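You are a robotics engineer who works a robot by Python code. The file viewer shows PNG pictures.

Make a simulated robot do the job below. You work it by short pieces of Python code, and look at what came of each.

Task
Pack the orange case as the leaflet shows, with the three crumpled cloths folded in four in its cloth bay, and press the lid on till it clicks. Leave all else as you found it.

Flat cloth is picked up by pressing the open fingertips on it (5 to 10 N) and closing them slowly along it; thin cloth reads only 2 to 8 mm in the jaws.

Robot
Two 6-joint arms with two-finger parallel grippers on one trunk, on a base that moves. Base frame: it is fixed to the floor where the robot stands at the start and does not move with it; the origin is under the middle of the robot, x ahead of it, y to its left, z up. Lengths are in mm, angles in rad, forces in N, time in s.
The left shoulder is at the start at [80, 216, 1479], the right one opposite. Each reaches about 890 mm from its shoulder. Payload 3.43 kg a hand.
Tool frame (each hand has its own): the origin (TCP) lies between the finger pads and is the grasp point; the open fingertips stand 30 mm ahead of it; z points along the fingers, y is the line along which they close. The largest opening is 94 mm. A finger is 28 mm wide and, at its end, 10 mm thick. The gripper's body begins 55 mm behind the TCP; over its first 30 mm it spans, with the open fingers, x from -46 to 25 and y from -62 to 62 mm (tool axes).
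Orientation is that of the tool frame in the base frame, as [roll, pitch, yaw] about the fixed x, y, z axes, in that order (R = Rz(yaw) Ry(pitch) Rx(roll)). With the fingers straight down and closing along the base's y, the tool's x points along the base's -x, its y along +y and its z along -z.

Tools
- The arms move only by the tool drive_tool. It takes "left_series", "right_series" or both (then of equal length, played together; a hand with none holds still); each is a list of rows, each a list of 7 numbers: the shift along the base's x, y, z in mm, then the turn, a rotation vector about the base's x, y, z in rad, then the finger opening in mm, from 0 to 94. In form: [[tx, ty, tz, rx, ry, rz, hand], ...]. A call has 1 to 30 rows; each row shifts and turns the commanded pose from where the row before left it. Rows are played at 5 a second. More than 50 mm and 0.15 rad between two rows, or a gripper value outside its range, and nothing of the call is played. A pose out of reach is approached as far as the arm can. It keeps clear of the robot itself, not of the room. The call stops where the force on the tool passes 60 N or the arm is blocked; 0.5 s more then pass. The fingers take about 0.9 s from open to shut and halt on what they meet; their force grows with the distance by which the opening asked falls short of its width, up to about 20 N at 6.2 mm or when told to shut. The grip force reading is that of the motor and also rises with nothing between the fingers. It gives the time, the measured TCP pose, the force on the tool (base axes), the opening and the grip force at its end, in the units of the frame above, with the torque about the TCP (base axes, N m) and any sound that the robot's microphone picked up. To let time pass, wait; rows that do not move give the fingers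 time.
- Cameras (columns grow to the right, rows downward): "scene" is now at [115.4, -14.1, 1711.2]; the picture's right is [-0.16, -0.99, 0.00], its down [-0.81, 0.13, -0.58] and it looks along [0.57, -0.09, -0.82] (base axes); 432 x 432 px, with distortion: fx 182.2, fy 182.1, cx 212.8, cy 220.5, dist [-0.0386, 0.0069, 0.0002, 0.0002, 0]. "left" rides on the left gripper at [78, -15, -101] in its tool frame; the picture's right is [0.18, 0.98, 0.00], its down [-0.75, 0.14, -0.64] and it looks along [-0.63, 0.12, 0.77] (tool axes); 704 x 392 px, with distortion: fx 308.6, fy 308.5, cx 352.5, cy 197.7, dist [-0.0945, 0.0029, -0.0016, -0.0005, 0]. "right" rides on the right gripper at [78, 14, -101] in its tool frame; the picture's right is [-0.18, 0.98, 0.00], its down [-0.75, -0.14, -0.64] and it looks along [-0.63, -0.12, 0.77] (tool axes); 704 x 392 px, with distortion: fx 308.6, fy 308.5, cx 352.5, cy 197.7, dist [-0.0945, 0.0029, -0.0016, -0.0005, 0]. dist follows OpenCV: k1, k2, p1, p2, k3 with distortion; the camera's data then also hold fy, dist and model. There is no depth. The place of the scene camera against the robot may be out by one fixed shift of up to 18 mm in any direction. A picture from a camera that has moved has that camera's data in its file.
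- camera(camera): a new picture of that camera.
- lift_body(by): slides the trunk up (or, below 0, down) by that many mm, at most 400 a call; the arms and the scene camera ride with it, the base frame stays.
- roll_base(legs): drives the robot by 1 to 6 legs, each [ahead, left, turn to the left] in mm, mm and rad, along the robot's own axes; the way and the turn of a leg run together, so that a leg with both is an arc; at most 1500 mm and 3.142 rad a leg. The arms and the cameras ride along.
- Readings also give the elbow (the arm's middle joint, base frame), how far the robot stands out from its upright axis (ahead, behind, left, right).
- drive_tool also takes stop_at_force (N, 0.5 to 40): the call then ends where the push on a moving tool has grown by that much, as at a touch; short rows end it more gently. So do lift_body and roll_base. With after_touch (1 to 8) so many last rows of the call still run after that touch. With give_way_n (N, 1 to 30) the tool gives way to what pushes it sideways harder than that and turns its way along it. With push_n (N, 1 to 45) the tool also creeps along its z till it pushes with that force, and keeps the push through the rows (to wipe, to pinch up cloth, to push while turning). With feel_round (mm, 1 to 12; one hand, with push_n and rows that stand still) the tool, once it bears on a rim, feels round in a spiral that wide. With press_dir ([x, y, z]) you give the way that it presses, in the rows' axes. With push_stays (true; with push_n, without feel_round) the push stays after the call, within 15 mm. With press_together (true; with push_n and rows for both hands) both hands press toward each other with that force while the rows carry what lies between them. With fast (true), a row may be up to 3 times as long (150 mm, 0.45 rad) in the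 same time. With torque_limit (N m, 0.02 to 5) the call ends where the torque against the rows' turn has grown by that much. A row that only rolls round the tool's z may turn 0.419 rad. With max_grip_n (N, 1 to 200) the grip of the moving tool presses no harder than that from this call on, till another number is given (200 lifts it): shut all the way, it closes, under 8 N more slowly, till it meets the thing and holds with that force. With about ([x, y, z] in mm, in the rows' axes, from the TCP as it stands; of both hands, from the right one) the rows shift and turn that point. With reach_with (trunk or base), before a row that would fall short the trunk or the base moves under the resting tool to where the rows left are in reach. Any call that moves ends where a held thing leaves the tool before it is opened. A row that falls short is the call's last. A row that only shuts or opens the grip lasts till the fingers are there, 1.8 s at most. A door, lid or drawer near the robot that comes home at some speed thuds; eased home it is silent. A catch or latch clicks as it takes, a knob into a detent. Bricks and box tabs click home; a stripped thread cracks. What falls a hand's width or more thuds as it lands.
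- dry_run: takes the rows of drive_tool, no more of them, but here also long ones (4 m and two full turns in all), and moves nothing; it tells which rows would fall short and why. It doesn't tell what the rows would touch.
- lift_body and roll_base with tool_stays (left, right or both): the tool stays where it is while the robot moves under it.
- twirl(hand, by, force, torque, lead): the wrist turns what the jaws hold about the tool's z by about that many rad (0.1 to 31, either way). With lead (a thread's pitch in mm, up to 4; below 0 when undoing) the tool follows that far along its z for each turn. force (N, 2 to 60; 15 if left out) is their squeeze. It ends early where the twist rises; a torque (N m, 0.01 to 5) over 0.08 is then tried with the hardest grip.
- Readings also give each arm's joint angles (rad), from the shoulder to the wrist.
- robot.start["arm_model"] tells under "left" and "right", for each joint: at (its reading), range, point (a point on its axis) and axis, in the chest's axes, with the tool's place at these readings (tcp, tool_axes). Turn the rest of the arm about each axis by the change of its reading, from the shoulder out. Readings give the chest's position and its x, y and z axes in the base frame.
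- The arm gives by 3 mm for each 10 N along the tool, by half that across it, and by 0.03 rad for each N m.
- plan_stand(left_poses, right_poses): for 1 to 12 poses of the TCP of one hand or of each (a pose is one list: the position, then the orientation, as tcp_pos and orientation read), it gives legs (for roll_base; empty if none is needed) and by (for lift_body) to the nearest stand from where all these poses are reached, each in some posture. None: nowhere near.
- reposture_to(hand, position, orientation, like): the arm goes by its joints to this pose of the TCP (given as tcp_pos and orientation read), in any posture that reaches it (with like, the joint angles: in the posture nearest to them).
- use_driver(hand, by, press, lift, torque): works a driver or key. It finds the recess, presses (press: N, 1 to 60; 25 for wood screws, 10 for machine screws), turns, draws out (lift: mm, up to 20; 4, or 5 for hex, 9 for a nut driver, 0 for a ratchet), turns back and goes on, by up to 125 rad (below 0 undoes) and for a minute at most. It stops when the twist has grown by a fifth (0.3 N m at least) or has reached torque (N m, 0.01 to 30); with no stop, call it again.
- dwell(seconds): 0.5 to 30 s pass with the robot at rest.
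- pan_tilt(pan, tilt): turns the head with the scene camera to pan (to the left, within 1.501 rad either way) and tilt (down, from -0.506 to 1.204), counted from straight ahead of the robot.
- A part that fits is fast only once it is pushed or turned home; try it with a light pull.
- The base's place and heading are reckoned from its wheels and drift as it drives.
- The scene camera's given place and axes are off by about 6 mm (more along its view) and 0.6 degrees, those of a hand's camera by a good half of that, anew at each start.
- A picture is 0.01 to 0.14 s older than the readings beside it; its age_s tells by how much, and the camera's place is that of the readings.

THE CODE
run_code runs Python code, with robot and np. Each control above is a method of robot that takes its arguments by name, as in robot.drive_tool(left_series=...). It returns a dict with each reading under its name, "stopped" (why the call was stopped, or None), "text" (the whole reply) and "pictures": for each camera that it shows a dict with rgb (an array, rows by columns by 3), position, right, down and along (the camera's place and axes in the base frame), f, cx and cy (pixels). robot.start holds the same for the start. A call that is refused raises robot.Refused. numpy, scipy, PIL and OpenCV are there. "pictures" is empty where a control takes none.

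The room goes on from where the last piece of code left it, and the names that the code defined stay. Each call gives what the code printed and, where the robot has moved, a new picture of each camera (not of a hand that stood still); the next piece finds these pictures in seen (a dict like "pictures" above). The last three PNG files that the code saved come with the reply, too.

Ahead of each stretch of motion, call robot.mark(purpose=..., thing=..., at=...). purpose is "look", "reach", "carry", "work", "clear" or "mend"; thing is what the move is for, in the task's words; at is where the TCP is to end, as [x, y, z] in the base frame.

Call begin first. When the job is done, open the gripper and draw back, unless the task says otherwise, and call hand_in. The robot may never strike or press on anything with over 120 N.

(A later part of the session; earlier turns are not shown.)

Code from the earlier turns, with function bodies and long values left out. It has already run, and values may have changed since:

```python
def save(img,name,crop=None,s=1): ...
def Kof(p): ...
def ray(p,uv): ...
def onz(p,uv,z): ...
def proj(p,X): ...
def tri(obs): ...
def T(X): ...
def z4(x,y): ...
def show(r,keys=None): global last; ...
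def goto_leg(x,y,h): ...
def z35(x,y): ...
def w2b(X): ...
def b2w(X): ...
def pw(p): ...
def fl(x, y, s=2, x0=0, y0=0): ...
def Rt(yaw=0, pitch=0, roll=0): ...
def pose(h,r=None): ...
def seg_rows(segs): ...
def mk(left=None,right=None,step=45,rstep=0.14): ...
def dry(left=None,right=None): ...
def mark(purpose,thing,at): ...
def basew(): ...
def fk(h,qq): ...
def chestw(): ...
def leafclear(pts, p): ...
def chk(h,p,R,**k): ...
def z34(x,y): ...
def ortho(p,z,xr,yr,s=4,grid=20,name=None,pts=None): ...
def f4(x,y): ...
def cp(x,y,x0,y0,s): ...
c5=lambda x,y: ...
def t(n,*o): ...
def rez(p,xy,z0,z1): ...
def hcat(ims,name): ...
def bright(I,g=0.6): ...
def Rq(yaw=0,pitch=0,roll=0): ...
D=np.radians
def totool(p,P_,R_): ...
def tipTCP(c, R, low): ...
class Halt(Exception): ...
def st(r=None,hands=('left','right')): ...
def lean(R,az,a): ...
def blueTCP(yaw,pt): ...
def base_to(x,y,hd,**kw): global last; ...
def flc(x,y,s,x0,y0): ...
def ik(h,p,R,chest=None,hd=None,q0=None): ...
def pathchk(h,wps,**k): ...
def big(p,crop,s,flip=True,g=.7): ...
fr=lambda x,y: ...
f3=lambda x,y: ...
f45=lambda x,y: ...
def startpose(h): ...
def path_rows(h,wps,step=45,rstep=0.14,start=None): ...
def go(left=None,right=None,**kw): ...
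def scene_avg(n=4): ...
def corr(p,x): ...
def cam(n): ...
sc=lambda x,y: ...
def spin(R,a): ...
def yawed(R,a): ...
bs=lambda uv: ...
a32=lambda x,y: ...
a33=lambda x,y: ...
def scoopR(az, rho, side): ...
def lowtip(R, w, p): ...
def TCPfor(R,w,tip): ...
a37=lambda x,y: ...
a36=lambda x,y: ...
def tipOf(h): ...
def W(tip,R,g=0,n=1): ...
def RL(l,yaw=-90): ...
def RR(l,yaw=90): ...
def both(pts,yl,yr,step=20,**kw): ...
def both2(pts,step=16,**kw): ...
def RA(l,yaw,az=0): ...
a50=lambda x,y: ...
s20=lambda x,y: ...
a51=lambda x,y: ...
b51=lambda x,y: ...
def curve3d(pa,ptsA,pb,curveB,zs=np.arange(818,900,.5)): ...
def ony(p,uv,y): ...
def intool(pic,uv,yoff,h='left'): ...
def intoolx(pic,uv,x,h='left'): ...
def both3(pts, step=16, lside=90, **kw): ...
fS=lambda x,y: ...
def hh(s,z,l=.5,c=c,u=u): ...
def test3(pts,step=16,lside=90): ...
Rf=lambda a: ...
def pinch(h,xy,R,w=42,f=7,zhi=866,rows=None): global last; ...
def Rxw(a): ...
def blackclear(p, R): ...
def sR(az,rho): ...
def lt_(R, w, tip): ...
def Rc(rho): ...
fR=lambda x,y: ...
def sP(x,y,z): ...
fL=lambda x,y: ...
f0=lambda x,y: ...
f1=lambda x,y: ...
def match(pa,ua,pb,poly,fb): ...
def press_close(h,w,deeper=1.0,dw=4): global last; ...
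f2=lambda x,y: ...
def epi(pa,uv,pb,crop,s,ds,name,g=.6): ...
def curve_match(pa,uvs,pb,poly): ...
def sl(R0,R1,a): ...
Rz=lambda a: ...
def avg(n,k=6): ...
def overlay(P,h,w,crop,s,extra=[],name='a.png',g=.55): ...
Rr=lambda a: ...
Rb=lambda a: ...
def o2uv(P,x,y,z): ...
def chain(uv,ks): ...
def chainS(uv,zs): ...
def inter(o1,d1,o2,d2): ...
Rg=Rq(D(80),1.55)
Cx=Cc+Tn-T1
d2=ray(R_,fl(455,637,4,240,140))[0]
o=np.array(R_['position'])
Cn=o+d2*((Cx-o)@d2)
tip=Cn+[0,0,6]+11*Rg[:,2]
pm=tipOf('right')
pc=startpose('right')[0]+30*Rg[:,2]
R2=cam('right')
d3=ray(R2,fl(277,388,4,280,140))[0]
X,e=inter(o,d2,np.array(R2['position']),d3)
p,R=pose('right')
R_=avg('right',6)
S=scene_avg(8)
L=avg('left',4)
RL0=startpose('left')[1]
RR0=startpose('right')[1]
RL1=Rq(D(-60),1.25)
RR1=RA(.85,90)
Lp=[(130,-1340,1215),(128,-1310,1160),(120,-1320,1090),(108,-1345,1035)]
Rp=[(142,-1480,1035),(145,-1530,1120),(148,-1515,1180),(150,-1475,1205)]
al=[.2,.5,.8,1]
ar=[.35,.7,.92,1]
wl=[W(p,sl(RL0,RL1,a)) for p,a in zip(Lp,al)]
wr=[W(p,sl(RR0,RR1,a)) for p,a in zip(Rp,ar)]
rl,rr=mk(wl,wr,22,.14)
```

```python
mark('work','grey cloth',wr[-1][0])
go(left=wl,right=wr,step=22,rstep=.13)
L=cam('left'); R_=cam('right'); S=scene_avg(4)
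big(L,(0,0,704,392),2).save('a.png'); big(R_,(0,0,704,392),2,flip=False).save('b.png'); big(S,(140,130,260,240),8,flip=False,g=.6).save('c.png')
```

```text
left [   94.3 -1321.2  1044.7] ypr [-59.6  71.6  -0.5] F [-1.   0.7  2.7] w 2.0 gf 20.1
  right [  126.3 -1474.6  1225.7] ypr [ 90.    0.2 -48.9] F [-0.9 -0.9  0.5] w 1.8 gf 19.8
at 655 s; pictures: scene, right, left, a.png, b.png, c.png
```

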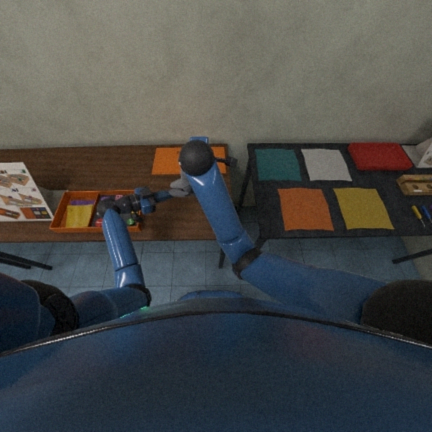

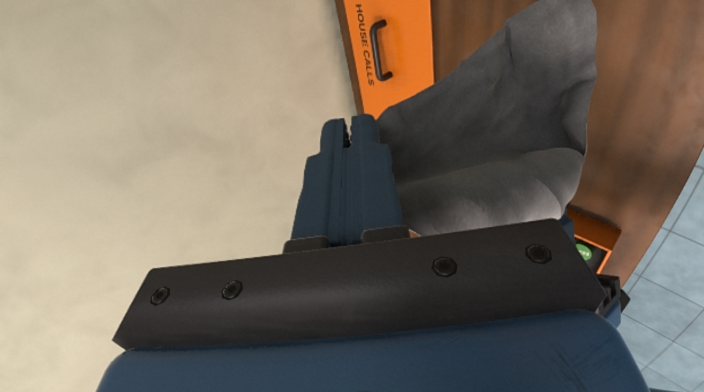

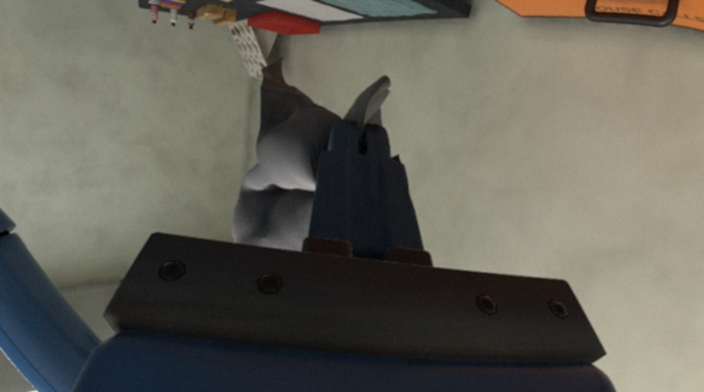

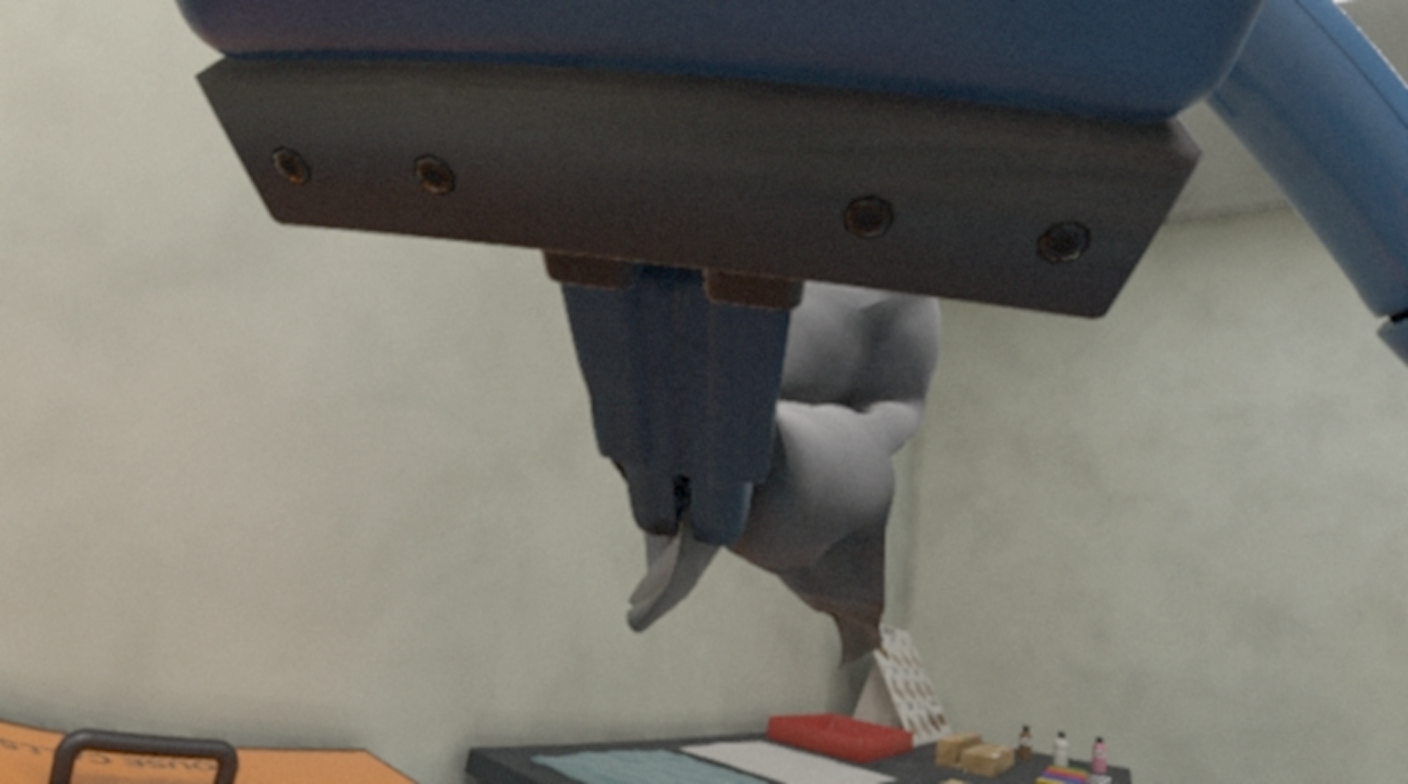

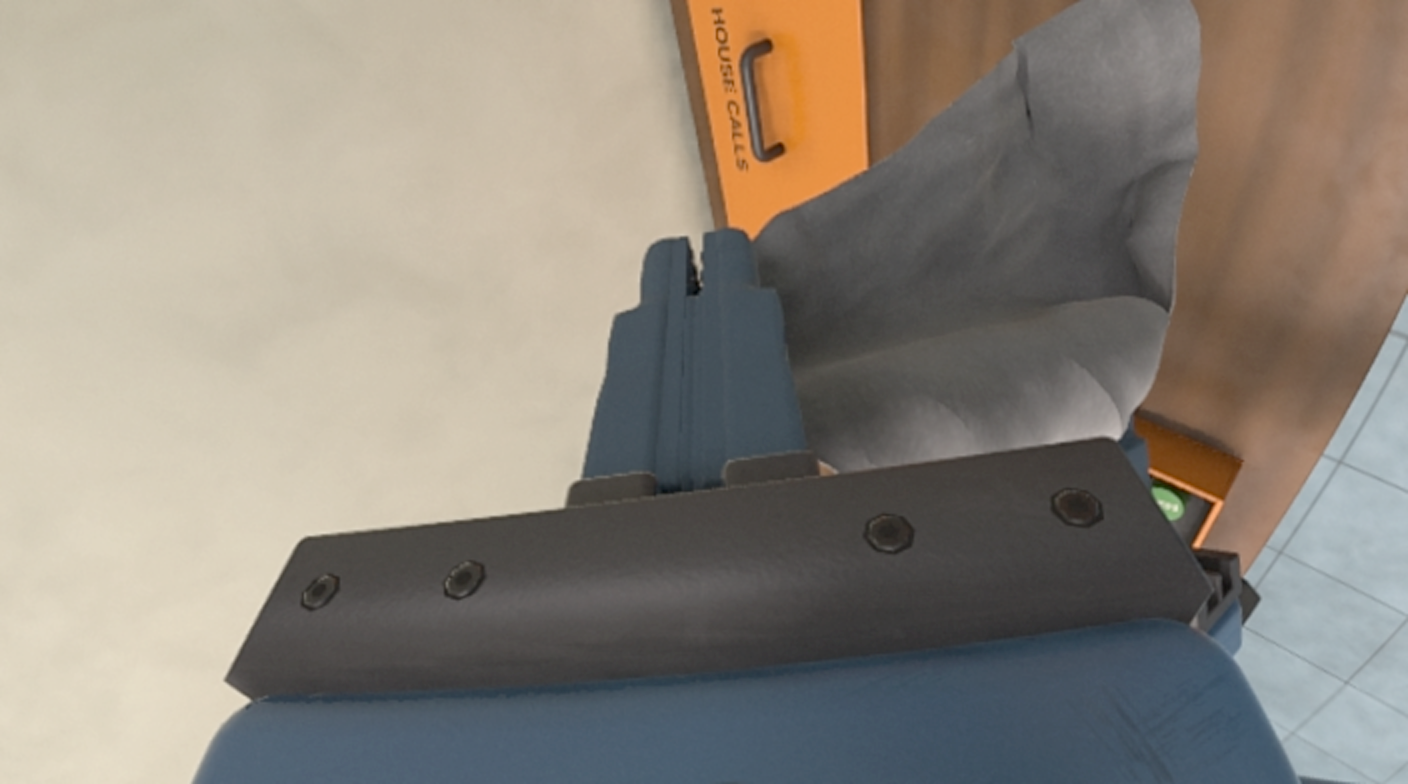

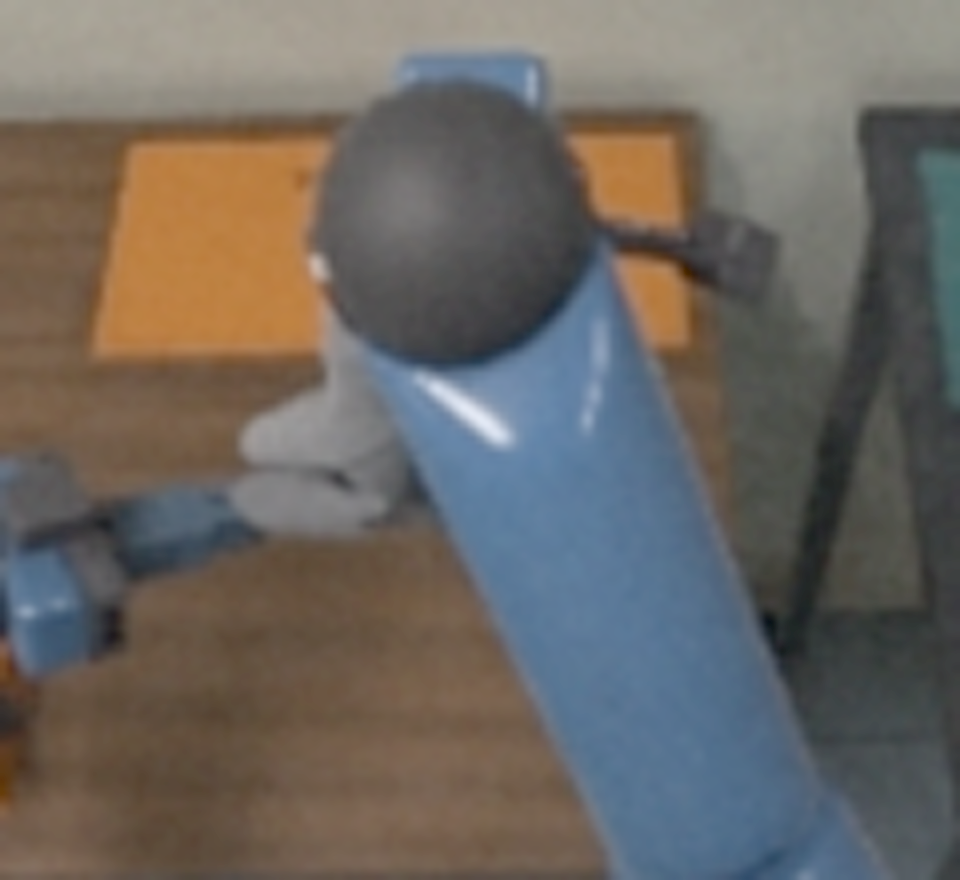

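```python
p,R=startpose('left')
mark('reach','grey cloth',[85,-1300,1000])
go(left=[(p,R,20,1),(p-25*R[:,2],R,40),W([92,-1318,995],R,50)],step=14)
r=robot.dwell(seconds=3); last=r
L=cam('left'); R_=cam('right'); S=scene_avg(4)
big(L,(0,0,704,392),2).save('a.png'); big(R_,(0,0,704,392),2,flip=False).save('b.png'); big(S,(140,130,260,240),8,flip=False,g=.6).save('c.png')
```

```text
left [   77.6 -1292.6  1005. ] ypr [-59.9  71.6  -0.2] F [-2.4 -0.9  2.7] w 50.0 gf 0.0
at 662 s; pictures: scene, left, a.png, b.png, c.png
```

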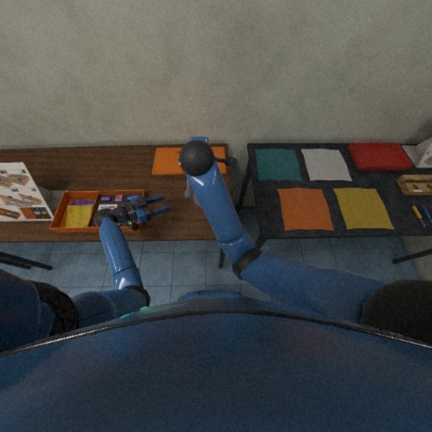

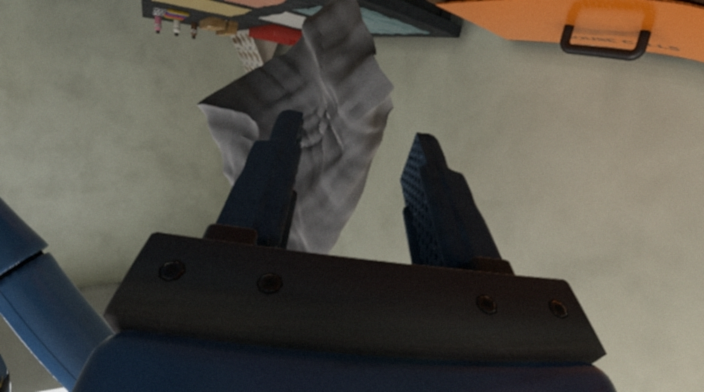

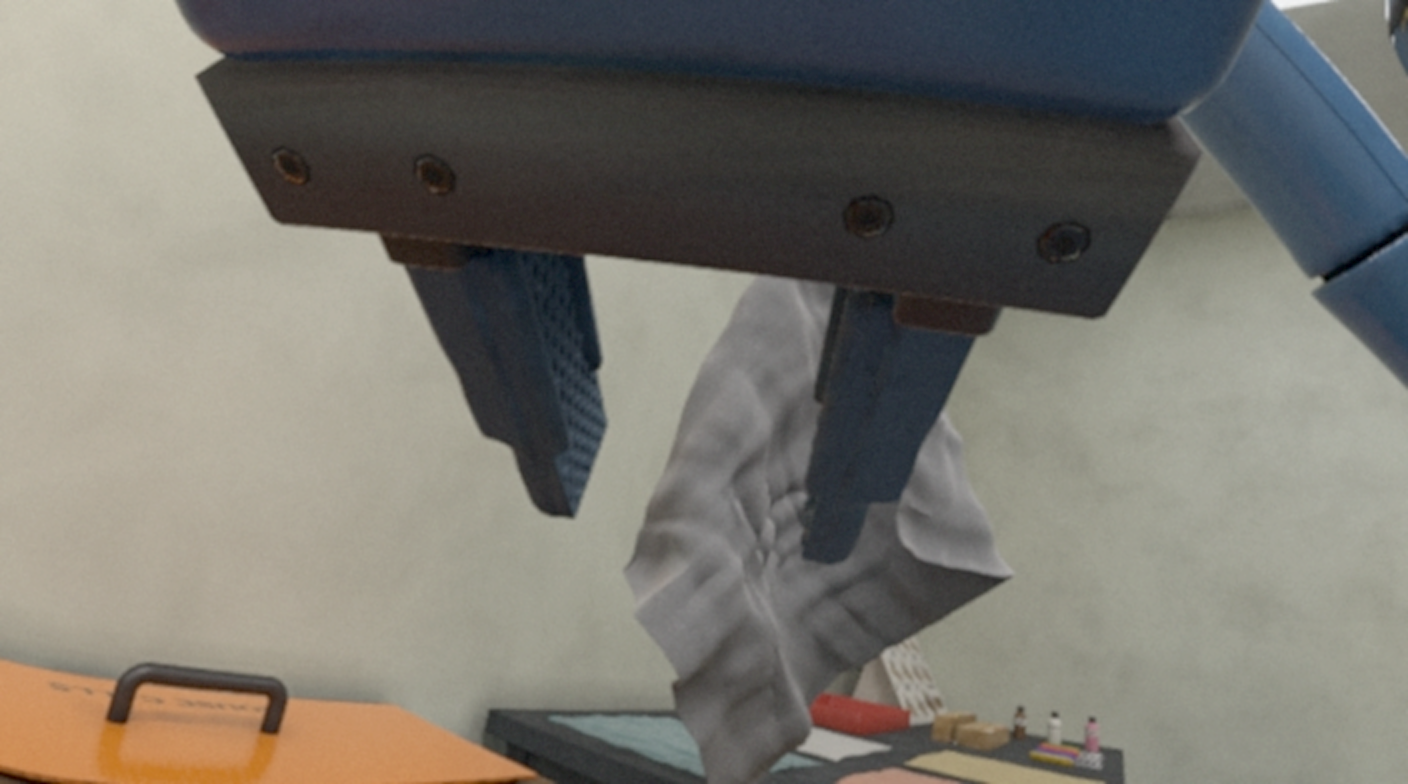

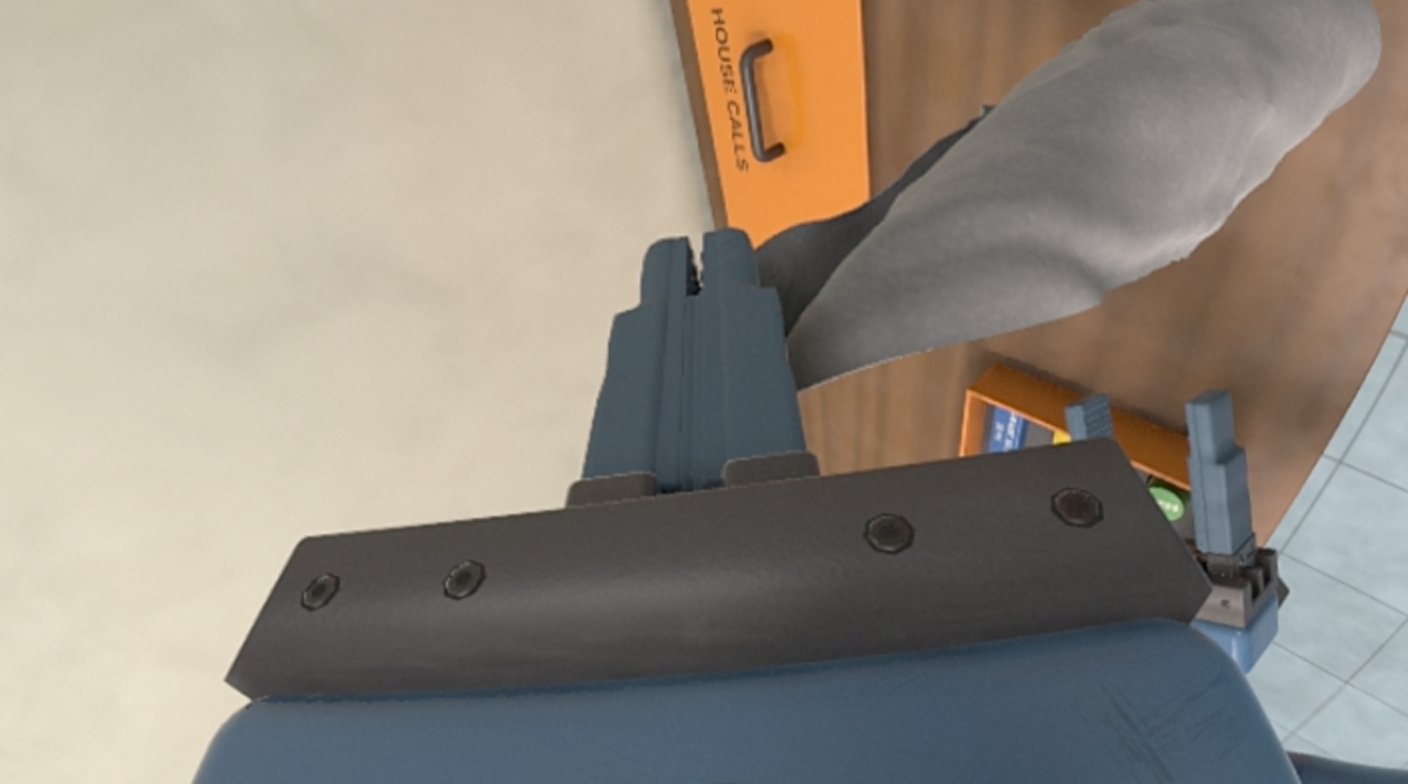

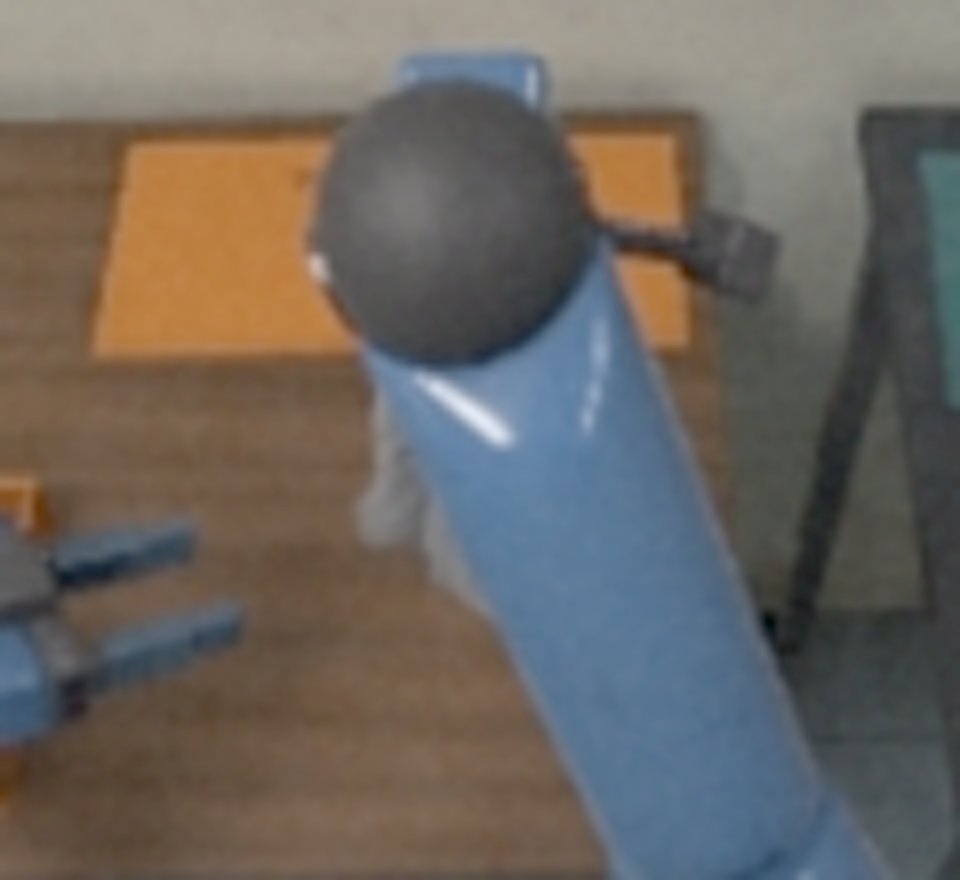

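```python
L=cam('left'); R_=cam('right')
a=big(L,(400,170,530,330),6,g=.6); b=big(R_,(500,0,704,180),5,flip=False,g=.8)
hcat([a,b],'a.png')
```

```text
at 664 s; pictures: a.png
```

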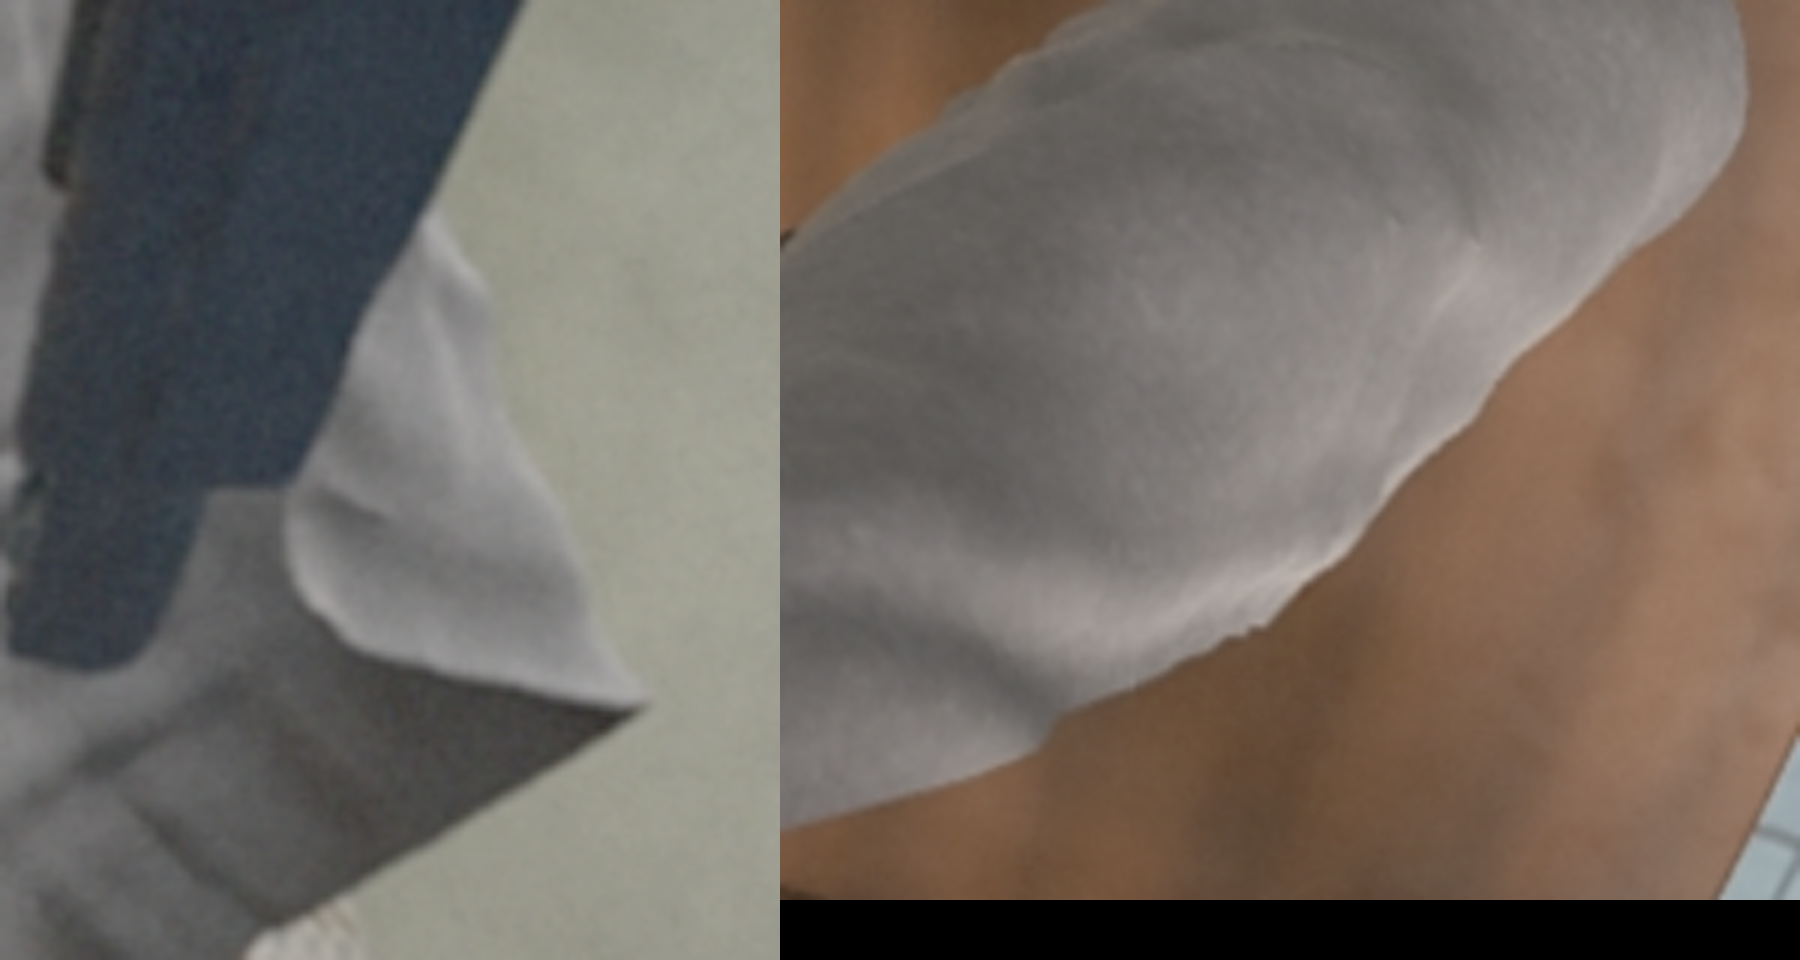

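```python
pr=[cp(x-780,y,500,0,5) for x,y in [(800,822),(1040,748),(1060,715),(1150,680),(1265,628),(1340,560),(1400,480),(1480,410),(1530,345),(1630,255),(1740,140),(1745,70)]]
pl=[fl(x,y,6,400,170) for x,y in [(290,490),(285,540),(300,590),(330,622),(360,650),(450,672),(560,692),(650,707)]]
Xs=curve_match(L,pl,R_,pr)
print([round(np.linalg.norm(X-tipOf('right'))) for X in Xs])
for q in [(300,590),(330,622),(360,650)]: t('S'+str(q),(L,fl(q[0],q[1],6,400,170)),(S,cp(432,575,140,130,8)))
t('other',(L,fl(627,570)),(R_,cp(985,105,0,0,2)))
t('other2',(L,fl(637,613)),(R_,cp(985,105,0,0,2)))
```

```text
[255.1 139.8] -> [   80.1 -1431.3  1020.1] err 0.1 [610.5 112.6]
[255.9 131.4] -> [   80.1 -1430.2  1013.3] err 0.2 [612.5 110.5]
[253.4 123.1] -> [   78.9 -1433.9  1007.7] err 0.2 [617.6 103.6]
[248.4 117.8] -> [   76.5 -1440.8  1005. ] err 0.2 [624.7  94.6]
[243.4 113.1] -> [   73.5 -1445.3  1002.4] err 0.3 [631.6  88.6]
[228.4 109.4] -> [   65.9 -1461.7  1002.9] err 0.2 [648.9  69.5]
[210.1 106.1] -> [   54.8 -1480.1  1004. ] err 0.3 [672.7  47.3]
[195.1 103.6] -> [   46.4 -1504.8  1006.4] err 1.1 [692.6  13.6]
[203, 209, 214, 216, 219, 220, 223, 227]
S(300, 590) [   80.  -1432.3  1008.6] [2. 2.]
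S(330, 622) [   78.4 -1433.   1006.5] [4.7 4.7]
S(360, 650) [   76.7 -1433.6  1004.8] [7.1 7.1]
other [  209.2 -1442.2   978. ] [7.5 7.5]
other2 [  208.7 -1444.    963.6] [1.5 1.5]
at 664 s; pictures: none, as the robot has not moved
```

```python
RRn=Rz(35)@RA(.85,90); RLn=Rq(D(-80),1.25)
wr=[W([190,-1420,1205],RRn),W([190,-1420,1205],RRn,0,5)]; wl=[W([100,-1345,1020],RLn,50),W([100,-1345,1020],RLn,50,5)]
pathchk('right',wr[:1]); pathchk('left',wl[:1])
mark('reach','grey cloth',wl[0][0])
go(left=wl,right=wr,step=9,rstep=.06)
r=robot.dwell(seconds=1.5); last=r
L=cam('left'); R_=cam('right'); S=scene_avg(6)
a=big(L,(240,120,490,392),4,g=.6); b=big(S,(165,150,230,225),12,flip=False,g=.6)
hcat([a,b],'a.png'); big(R_,(400,0,704,220),4,flip=False).save('b.png')
```

```text
right [  171.5 -1432.9  1224.8] maxerr 0.0 leaf 734 elbowz 1130 [-0.49, 0.53, 0.0, 1.9, 0.1, -1.58, -1.66]
left [   95.1 -1317.   1029.5] maxerr 0.0 leaf 446 elbowz 1082 [0.41, 0.25, 0.0, 1.43, 1.27, -1.81, -1.53]
  left [   96.2 -1317.3  1030.1] ypr [-79.3  71.5  -0.6] F [-2.3  0.5  2. ] w 50.0 gf 0.0
  right [  172.7 -1432.9  1224.5] ypr [124.8  -0.1 -48.8] F [-1.1  1.3  0.5] w 1.8 gf 19.1
at 669 s; pictures: scene, right, left, a.png, b.png
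```

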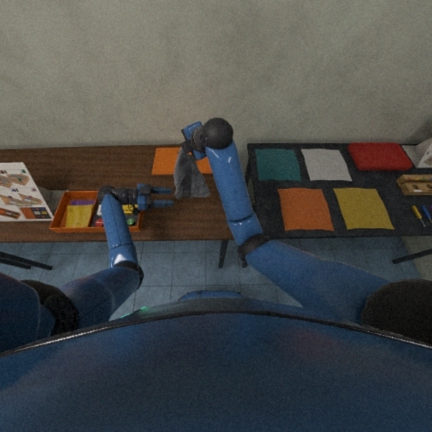

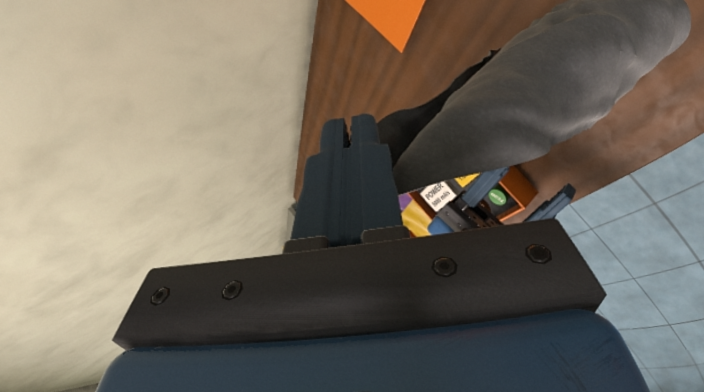

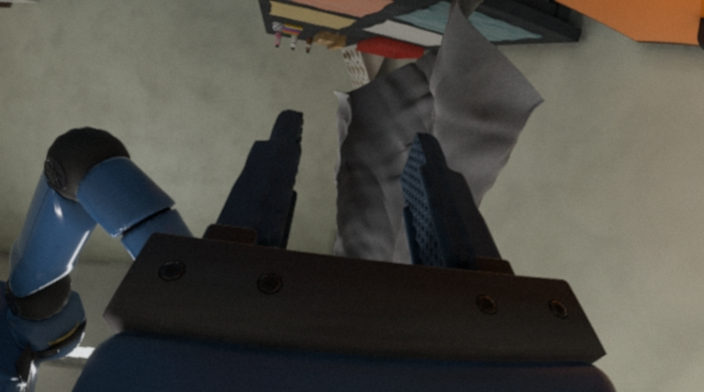

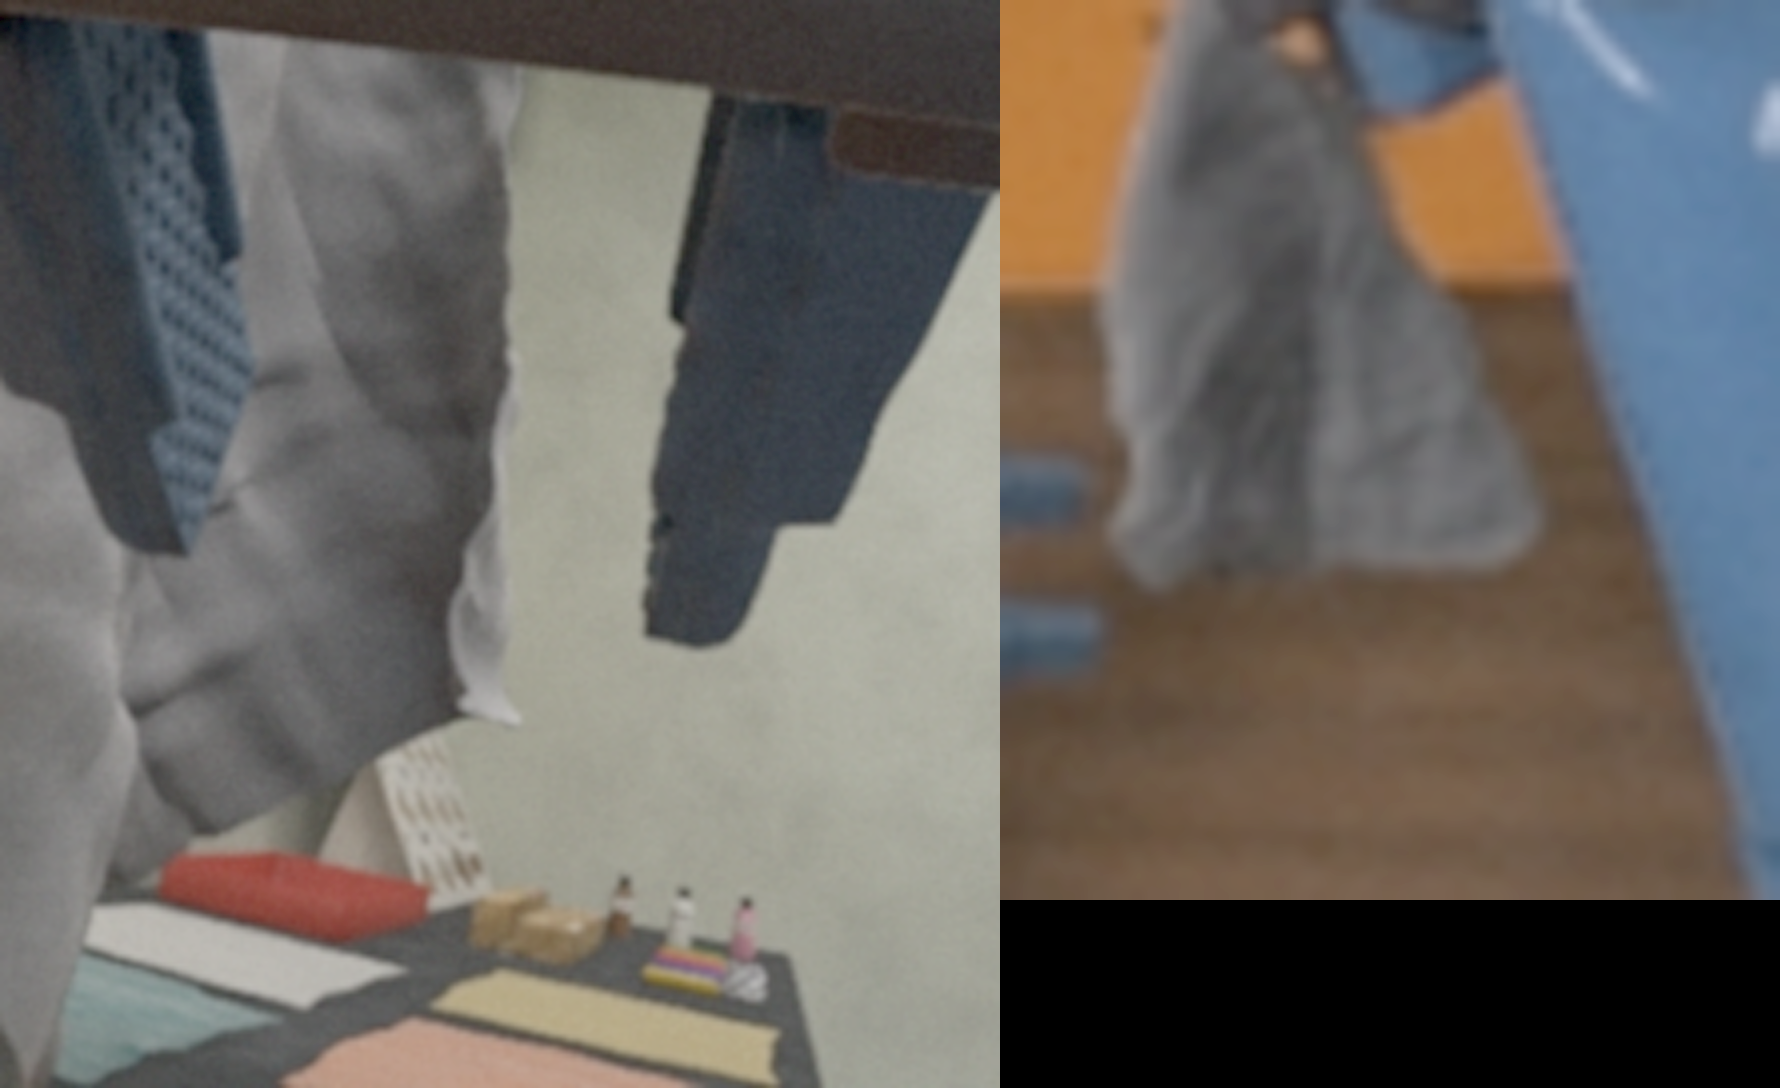

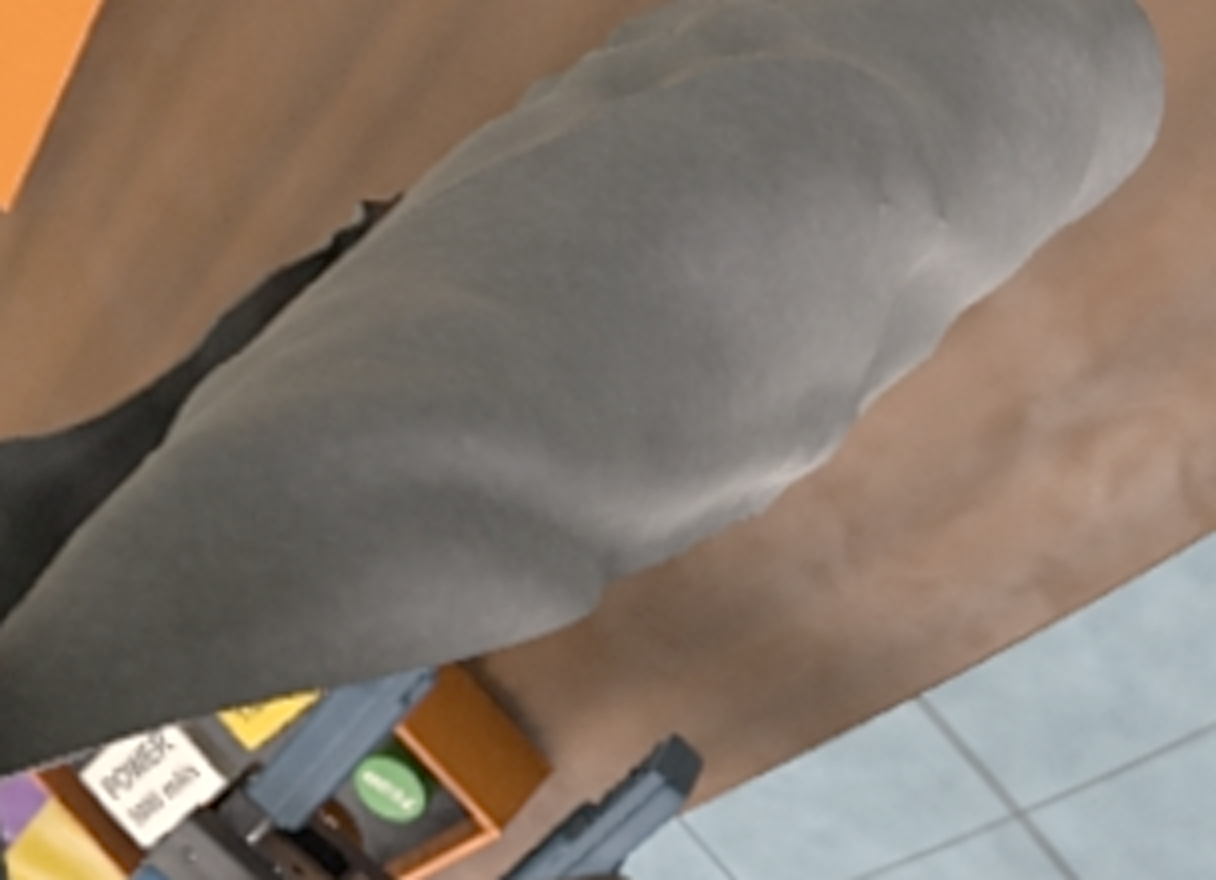

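```python
p,R=pose('left')
for sy in (30,-30):
    X=p+R@np.array([0,sy,30]); u=np.ravel(proj(S,X)); print(X,np.round(((u[0]+.5-165)*12+1000,(u[1]+.5-150)*12)))
for lq in [(520,722),(460,705),(468,690),(450,620)]:
  for sq in [(1150,587),(1112,530)]:
    X,e=tri([(L,fl(lq[0],lq[1],4,240,120)),(S,cp(sq[0]-1000,sq[1],165,150,12))]); v=np.ravel(proj(R_,X))
    print(lq,sq,X,'err %.1f'%e[0],'tool',R.T@(X-p),'dtip %.0f'%np.linalg.norm(X-tipOf('right')),'R',np.round(((v[0]+.5-400)*4,(v[1]+.5)*4)))
L=avg('left',4); big(L,(335,230,385,310),12,g=.7).save('a.png')
```

```text
[  130.6 -1340.   1020.6] [1090.  494.]
[   71.5 -1350.5  1020.8] [1106.  635.]
(520, 722) (1150, 587) [   96.4 -1361.7  1000.1] err 6.7 tool [14.7 -7.4 51.2] dtip 233 R [675. 635.]
(520, 722) (1112, 530) [  103.3 -1351.5  1006.4] err 17.7 tool [11.4  1.2 40.7] dtip 228 R [610. 648.]
(460, 705) (1150, 587) [  101.3 -1360.6   998.9] err 3.3 tool [15.9 -2.4 51.3] dtip 232 R [659. 620.]
(460, 705) (1112, 530) [  108.1 -1350.7  1005.3] err 14.5 tool [12.5  6.1 41.2] dtip 227 R [596. 632.]
(468, 690) (1150, 587) [  100.4 -1360.9  1000.7] err 3.0 tool [14.1 -3.3 50.8] dtip 231 R [659. 626.]
(468, 690) (1112, 530) [  107.3 -1351.1  1007. ] err 14.2 tool [10.7  5.2 40.8] dtip 226 R [597. 637.]
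(450, 620) (1150, 587) [  101.  -1360.8  1006.7] err 0.9 tool [ 8.4 -2.7 49. ] dtip 226 R [647. 636.]
(450, 620) (1112, 530) [  107.9 -1351.6  1012.8] err 10.4 tool [ 5.1  5.7 39.6] dtip 220 R [586. 646.]
at 669 s; pictures: a.png
```

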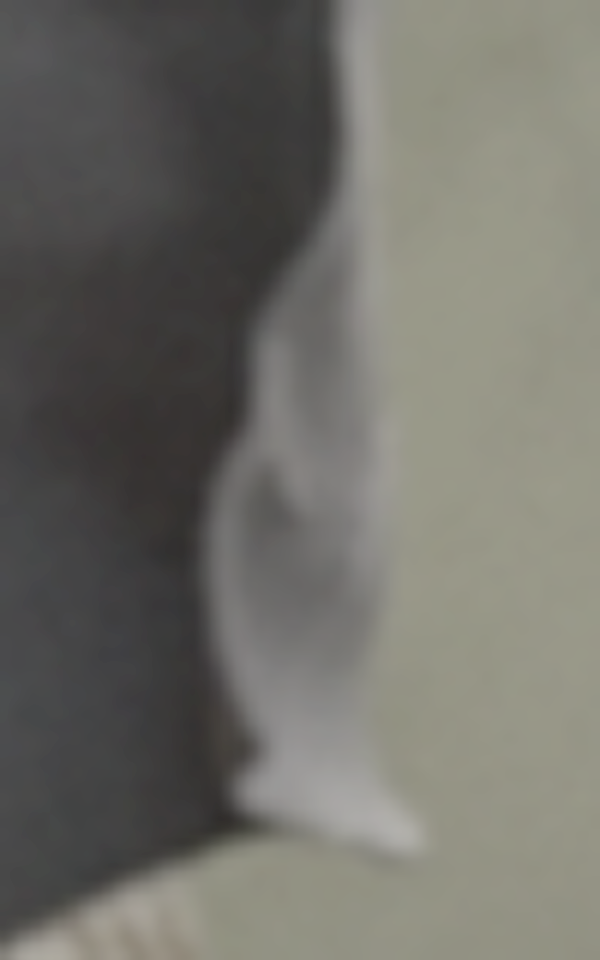

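```python
S=scene_avg(14); big(S,(180,170,220,205),24,flip=False,g=.6).save('b.png')
for lq in [(205,560),(225,670),(260,750),(230,795),(425,845)]:
  for sq in [(1315,545),(1330,562)]:
    X,e=tri([(L,fl(lq[0],lq[1],12,335,230)),(S,cp(sq[0]-1000,sq[1],165,150,12))]); v=np.ravel(proj(R_,X))
    print(lq,sq,X,'err %.1f'%e[0],'tool',R.T@(X-p),'dtip %.0f'%np.linalg.norm(X-tipOf('right')),'R',np.round(((v[0]+.5-400)*4,(v[1]+.5)*4)))
pr=[cp(x,y,400,0,4) for x,y in [(430,665),(598,608),(607,582),(680,555),(760,515),(830,455),(870,400),(930,355),(960,310),(1040,245),(1130,180),(1165,100)]]
pl=[fl(x,y,12,335,230) for x,y in [(335,60),(335,200),(255,330),(250,420),(205,560),(225,670),(260,750),(230,795),(425,845)]]
Xs=curve_match(L,pl,R_,pr)
for X in Xs: print(R.T@(X-p))
```

```text
(205, 560) (1315, 545) [  115.2 -1418.5  1011.6] err 1.8 tool [-15.1   1.1 103.6] dtip 208 R [808. 444.]
(205, 560) (1330, 562) [  113.2 -1422.7  1010. ] err 5.4 tool [-14.7  -1.5 107.7] dtip 210 R [836. 435.]
(225, 670) (1315, 545) [  115.1 -1418.8  1007.2] err 0.8 tool [-11.    1.1 105.3] dtip 212 R [817. 434.]
(225, 670) (1330, 562) [  113.2 -1423.   1005.4] err 2.7 tool [-10.5  -1.6 109.5] dtip 214 R [844. 425.]
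(260, 750) (1315, 545) [  114.3 -1419.1  1004.4] err 3.1 tool [ -8.4   0.2 106.3] dtip 215 R [825. 431.]
(260, 750) (1330, 562) [  112.3 -1423.4  1002.6] err 0.4 tool [ -7.9  -2.5 110.6] dtip 217 R [853. 422.]
(230, 795) (1315, 545) [  115.8 -1418.8  1001.8] err 3.4 tool [ -5.9   1.7 107.1] dtip 217 R [822. 422.]
(230, 795) (1330, 562) [  113.9 -1423.2   999.9] err 0.1 tool [ -5.3  -0.9 111.4] dtip 219 R [850. 412.]
(425, 845) (1315, 545) [  108.4 -1420.2  1003.8] err 8.4 tool [ -7.8  -5.8 106.5] dtip 217 R [852. 449.]
(425, 845) (1330, 562) [  106.4 -1424.7  1002. ] err 5.0 tool [ -7.3  -8.6 111. ] dtip 220 R [881. 439.]
[340.5 156.5] -> [  113.9 -1417.7  1043.6] err 0.2 [588.2 129.1]
[340.5 144.8] -> [  113.4 -1421.9  1035.8] err 0.0 [597.1 121.9]
[347.2 134. ] -> [  112.  -1402.1  1023.8] err 0.1 [582.5 131.9]
[347.6 126.5] -> [  111.  -1400.5  1018.6] err 0.1 [583.9 131.2]
[351.4 114.8] -> [  110.2 -1393.1  1010. ] err 0.1 [581.1 132.7]
[349.7 105.6] -> [  108.7 -1395.5  1004.8] err 0.0 [586.8 129.8]
[346.8  99. ] -> [  108.9 -1407.5  1001.8] err 0.1 [599.6 119.8]
[349.3  95.2] -> [  107.6 -1396.3   998.7] err 0.1 [590.9 127.3]
[333.  91.] -> [  114.3 -1485.4  1001.8] err 1.6 [682.1  44.6]
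[-45.   -0.1  92.5]
[-39.   -1.3  98.8]
[-21.3   0.8  83.9]
[-15.8   0.2  83.9]
[-5.3  0.7 79.6]
[-1.1 -1.2 83.2]
[-2.  -3.1 95.4]
[ 4.6 -2.4 85.7]
[-26.6 -11.4 169. ]
at 669 s; pictures: b.png
```

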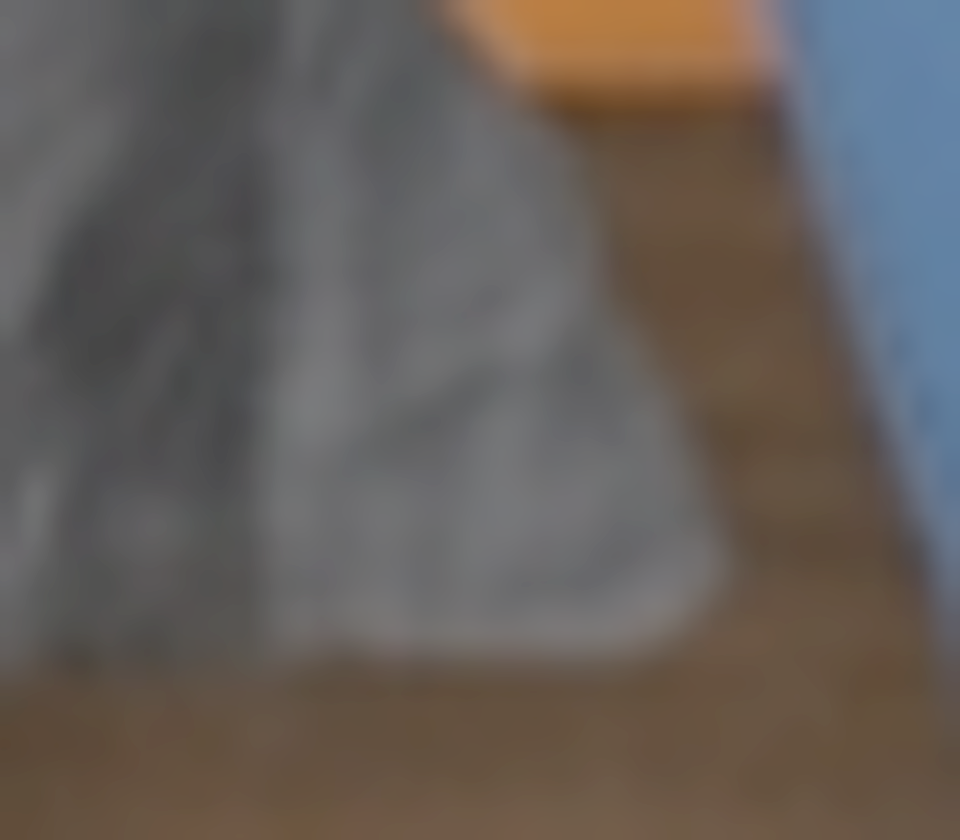

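```python
Bc=t('B',(L,fl(245,775,12,335,230)),(S,cp(265,655,180,170,24)))
RLn=Rq(D(-84),1.35)
q=Bc-RLn@np.array([6,0,15.]); chk('left',q,RLn)
mark('reach','grey cloth',q)
go(left=[(q-40*RLn[:,2],RLn,36),(q,RLn,32)],step=14)
L=cam('left'); S=scene_avg(8); R_=cam('right')
hcat([big(L,(280,190,410,350),5,g=.7),big(S,(175,170,220,210),16,flip=False,g=.6),big(R_,(540,70,660,170),5,flip=False)],'a.png')
```

```text
B [  111.5 -1416.9  1000.7] [0.3 0.3]
left [  110.1 -1403.7  1009.9] err 0.0 [0.22, 0.26, 0.0, 1.29, 1.35, -1.67, -1.61] elbow [ -220.9 -1269.5  1098.4] leaf 507
  left [  109.5 -1404.3  1010.3] ypr [-85.7  77.3   1.8] F [-2.6  0.1  3.4] w 32.0 gf 0.1
at 671 s; pictures: scene, left, a.png
```

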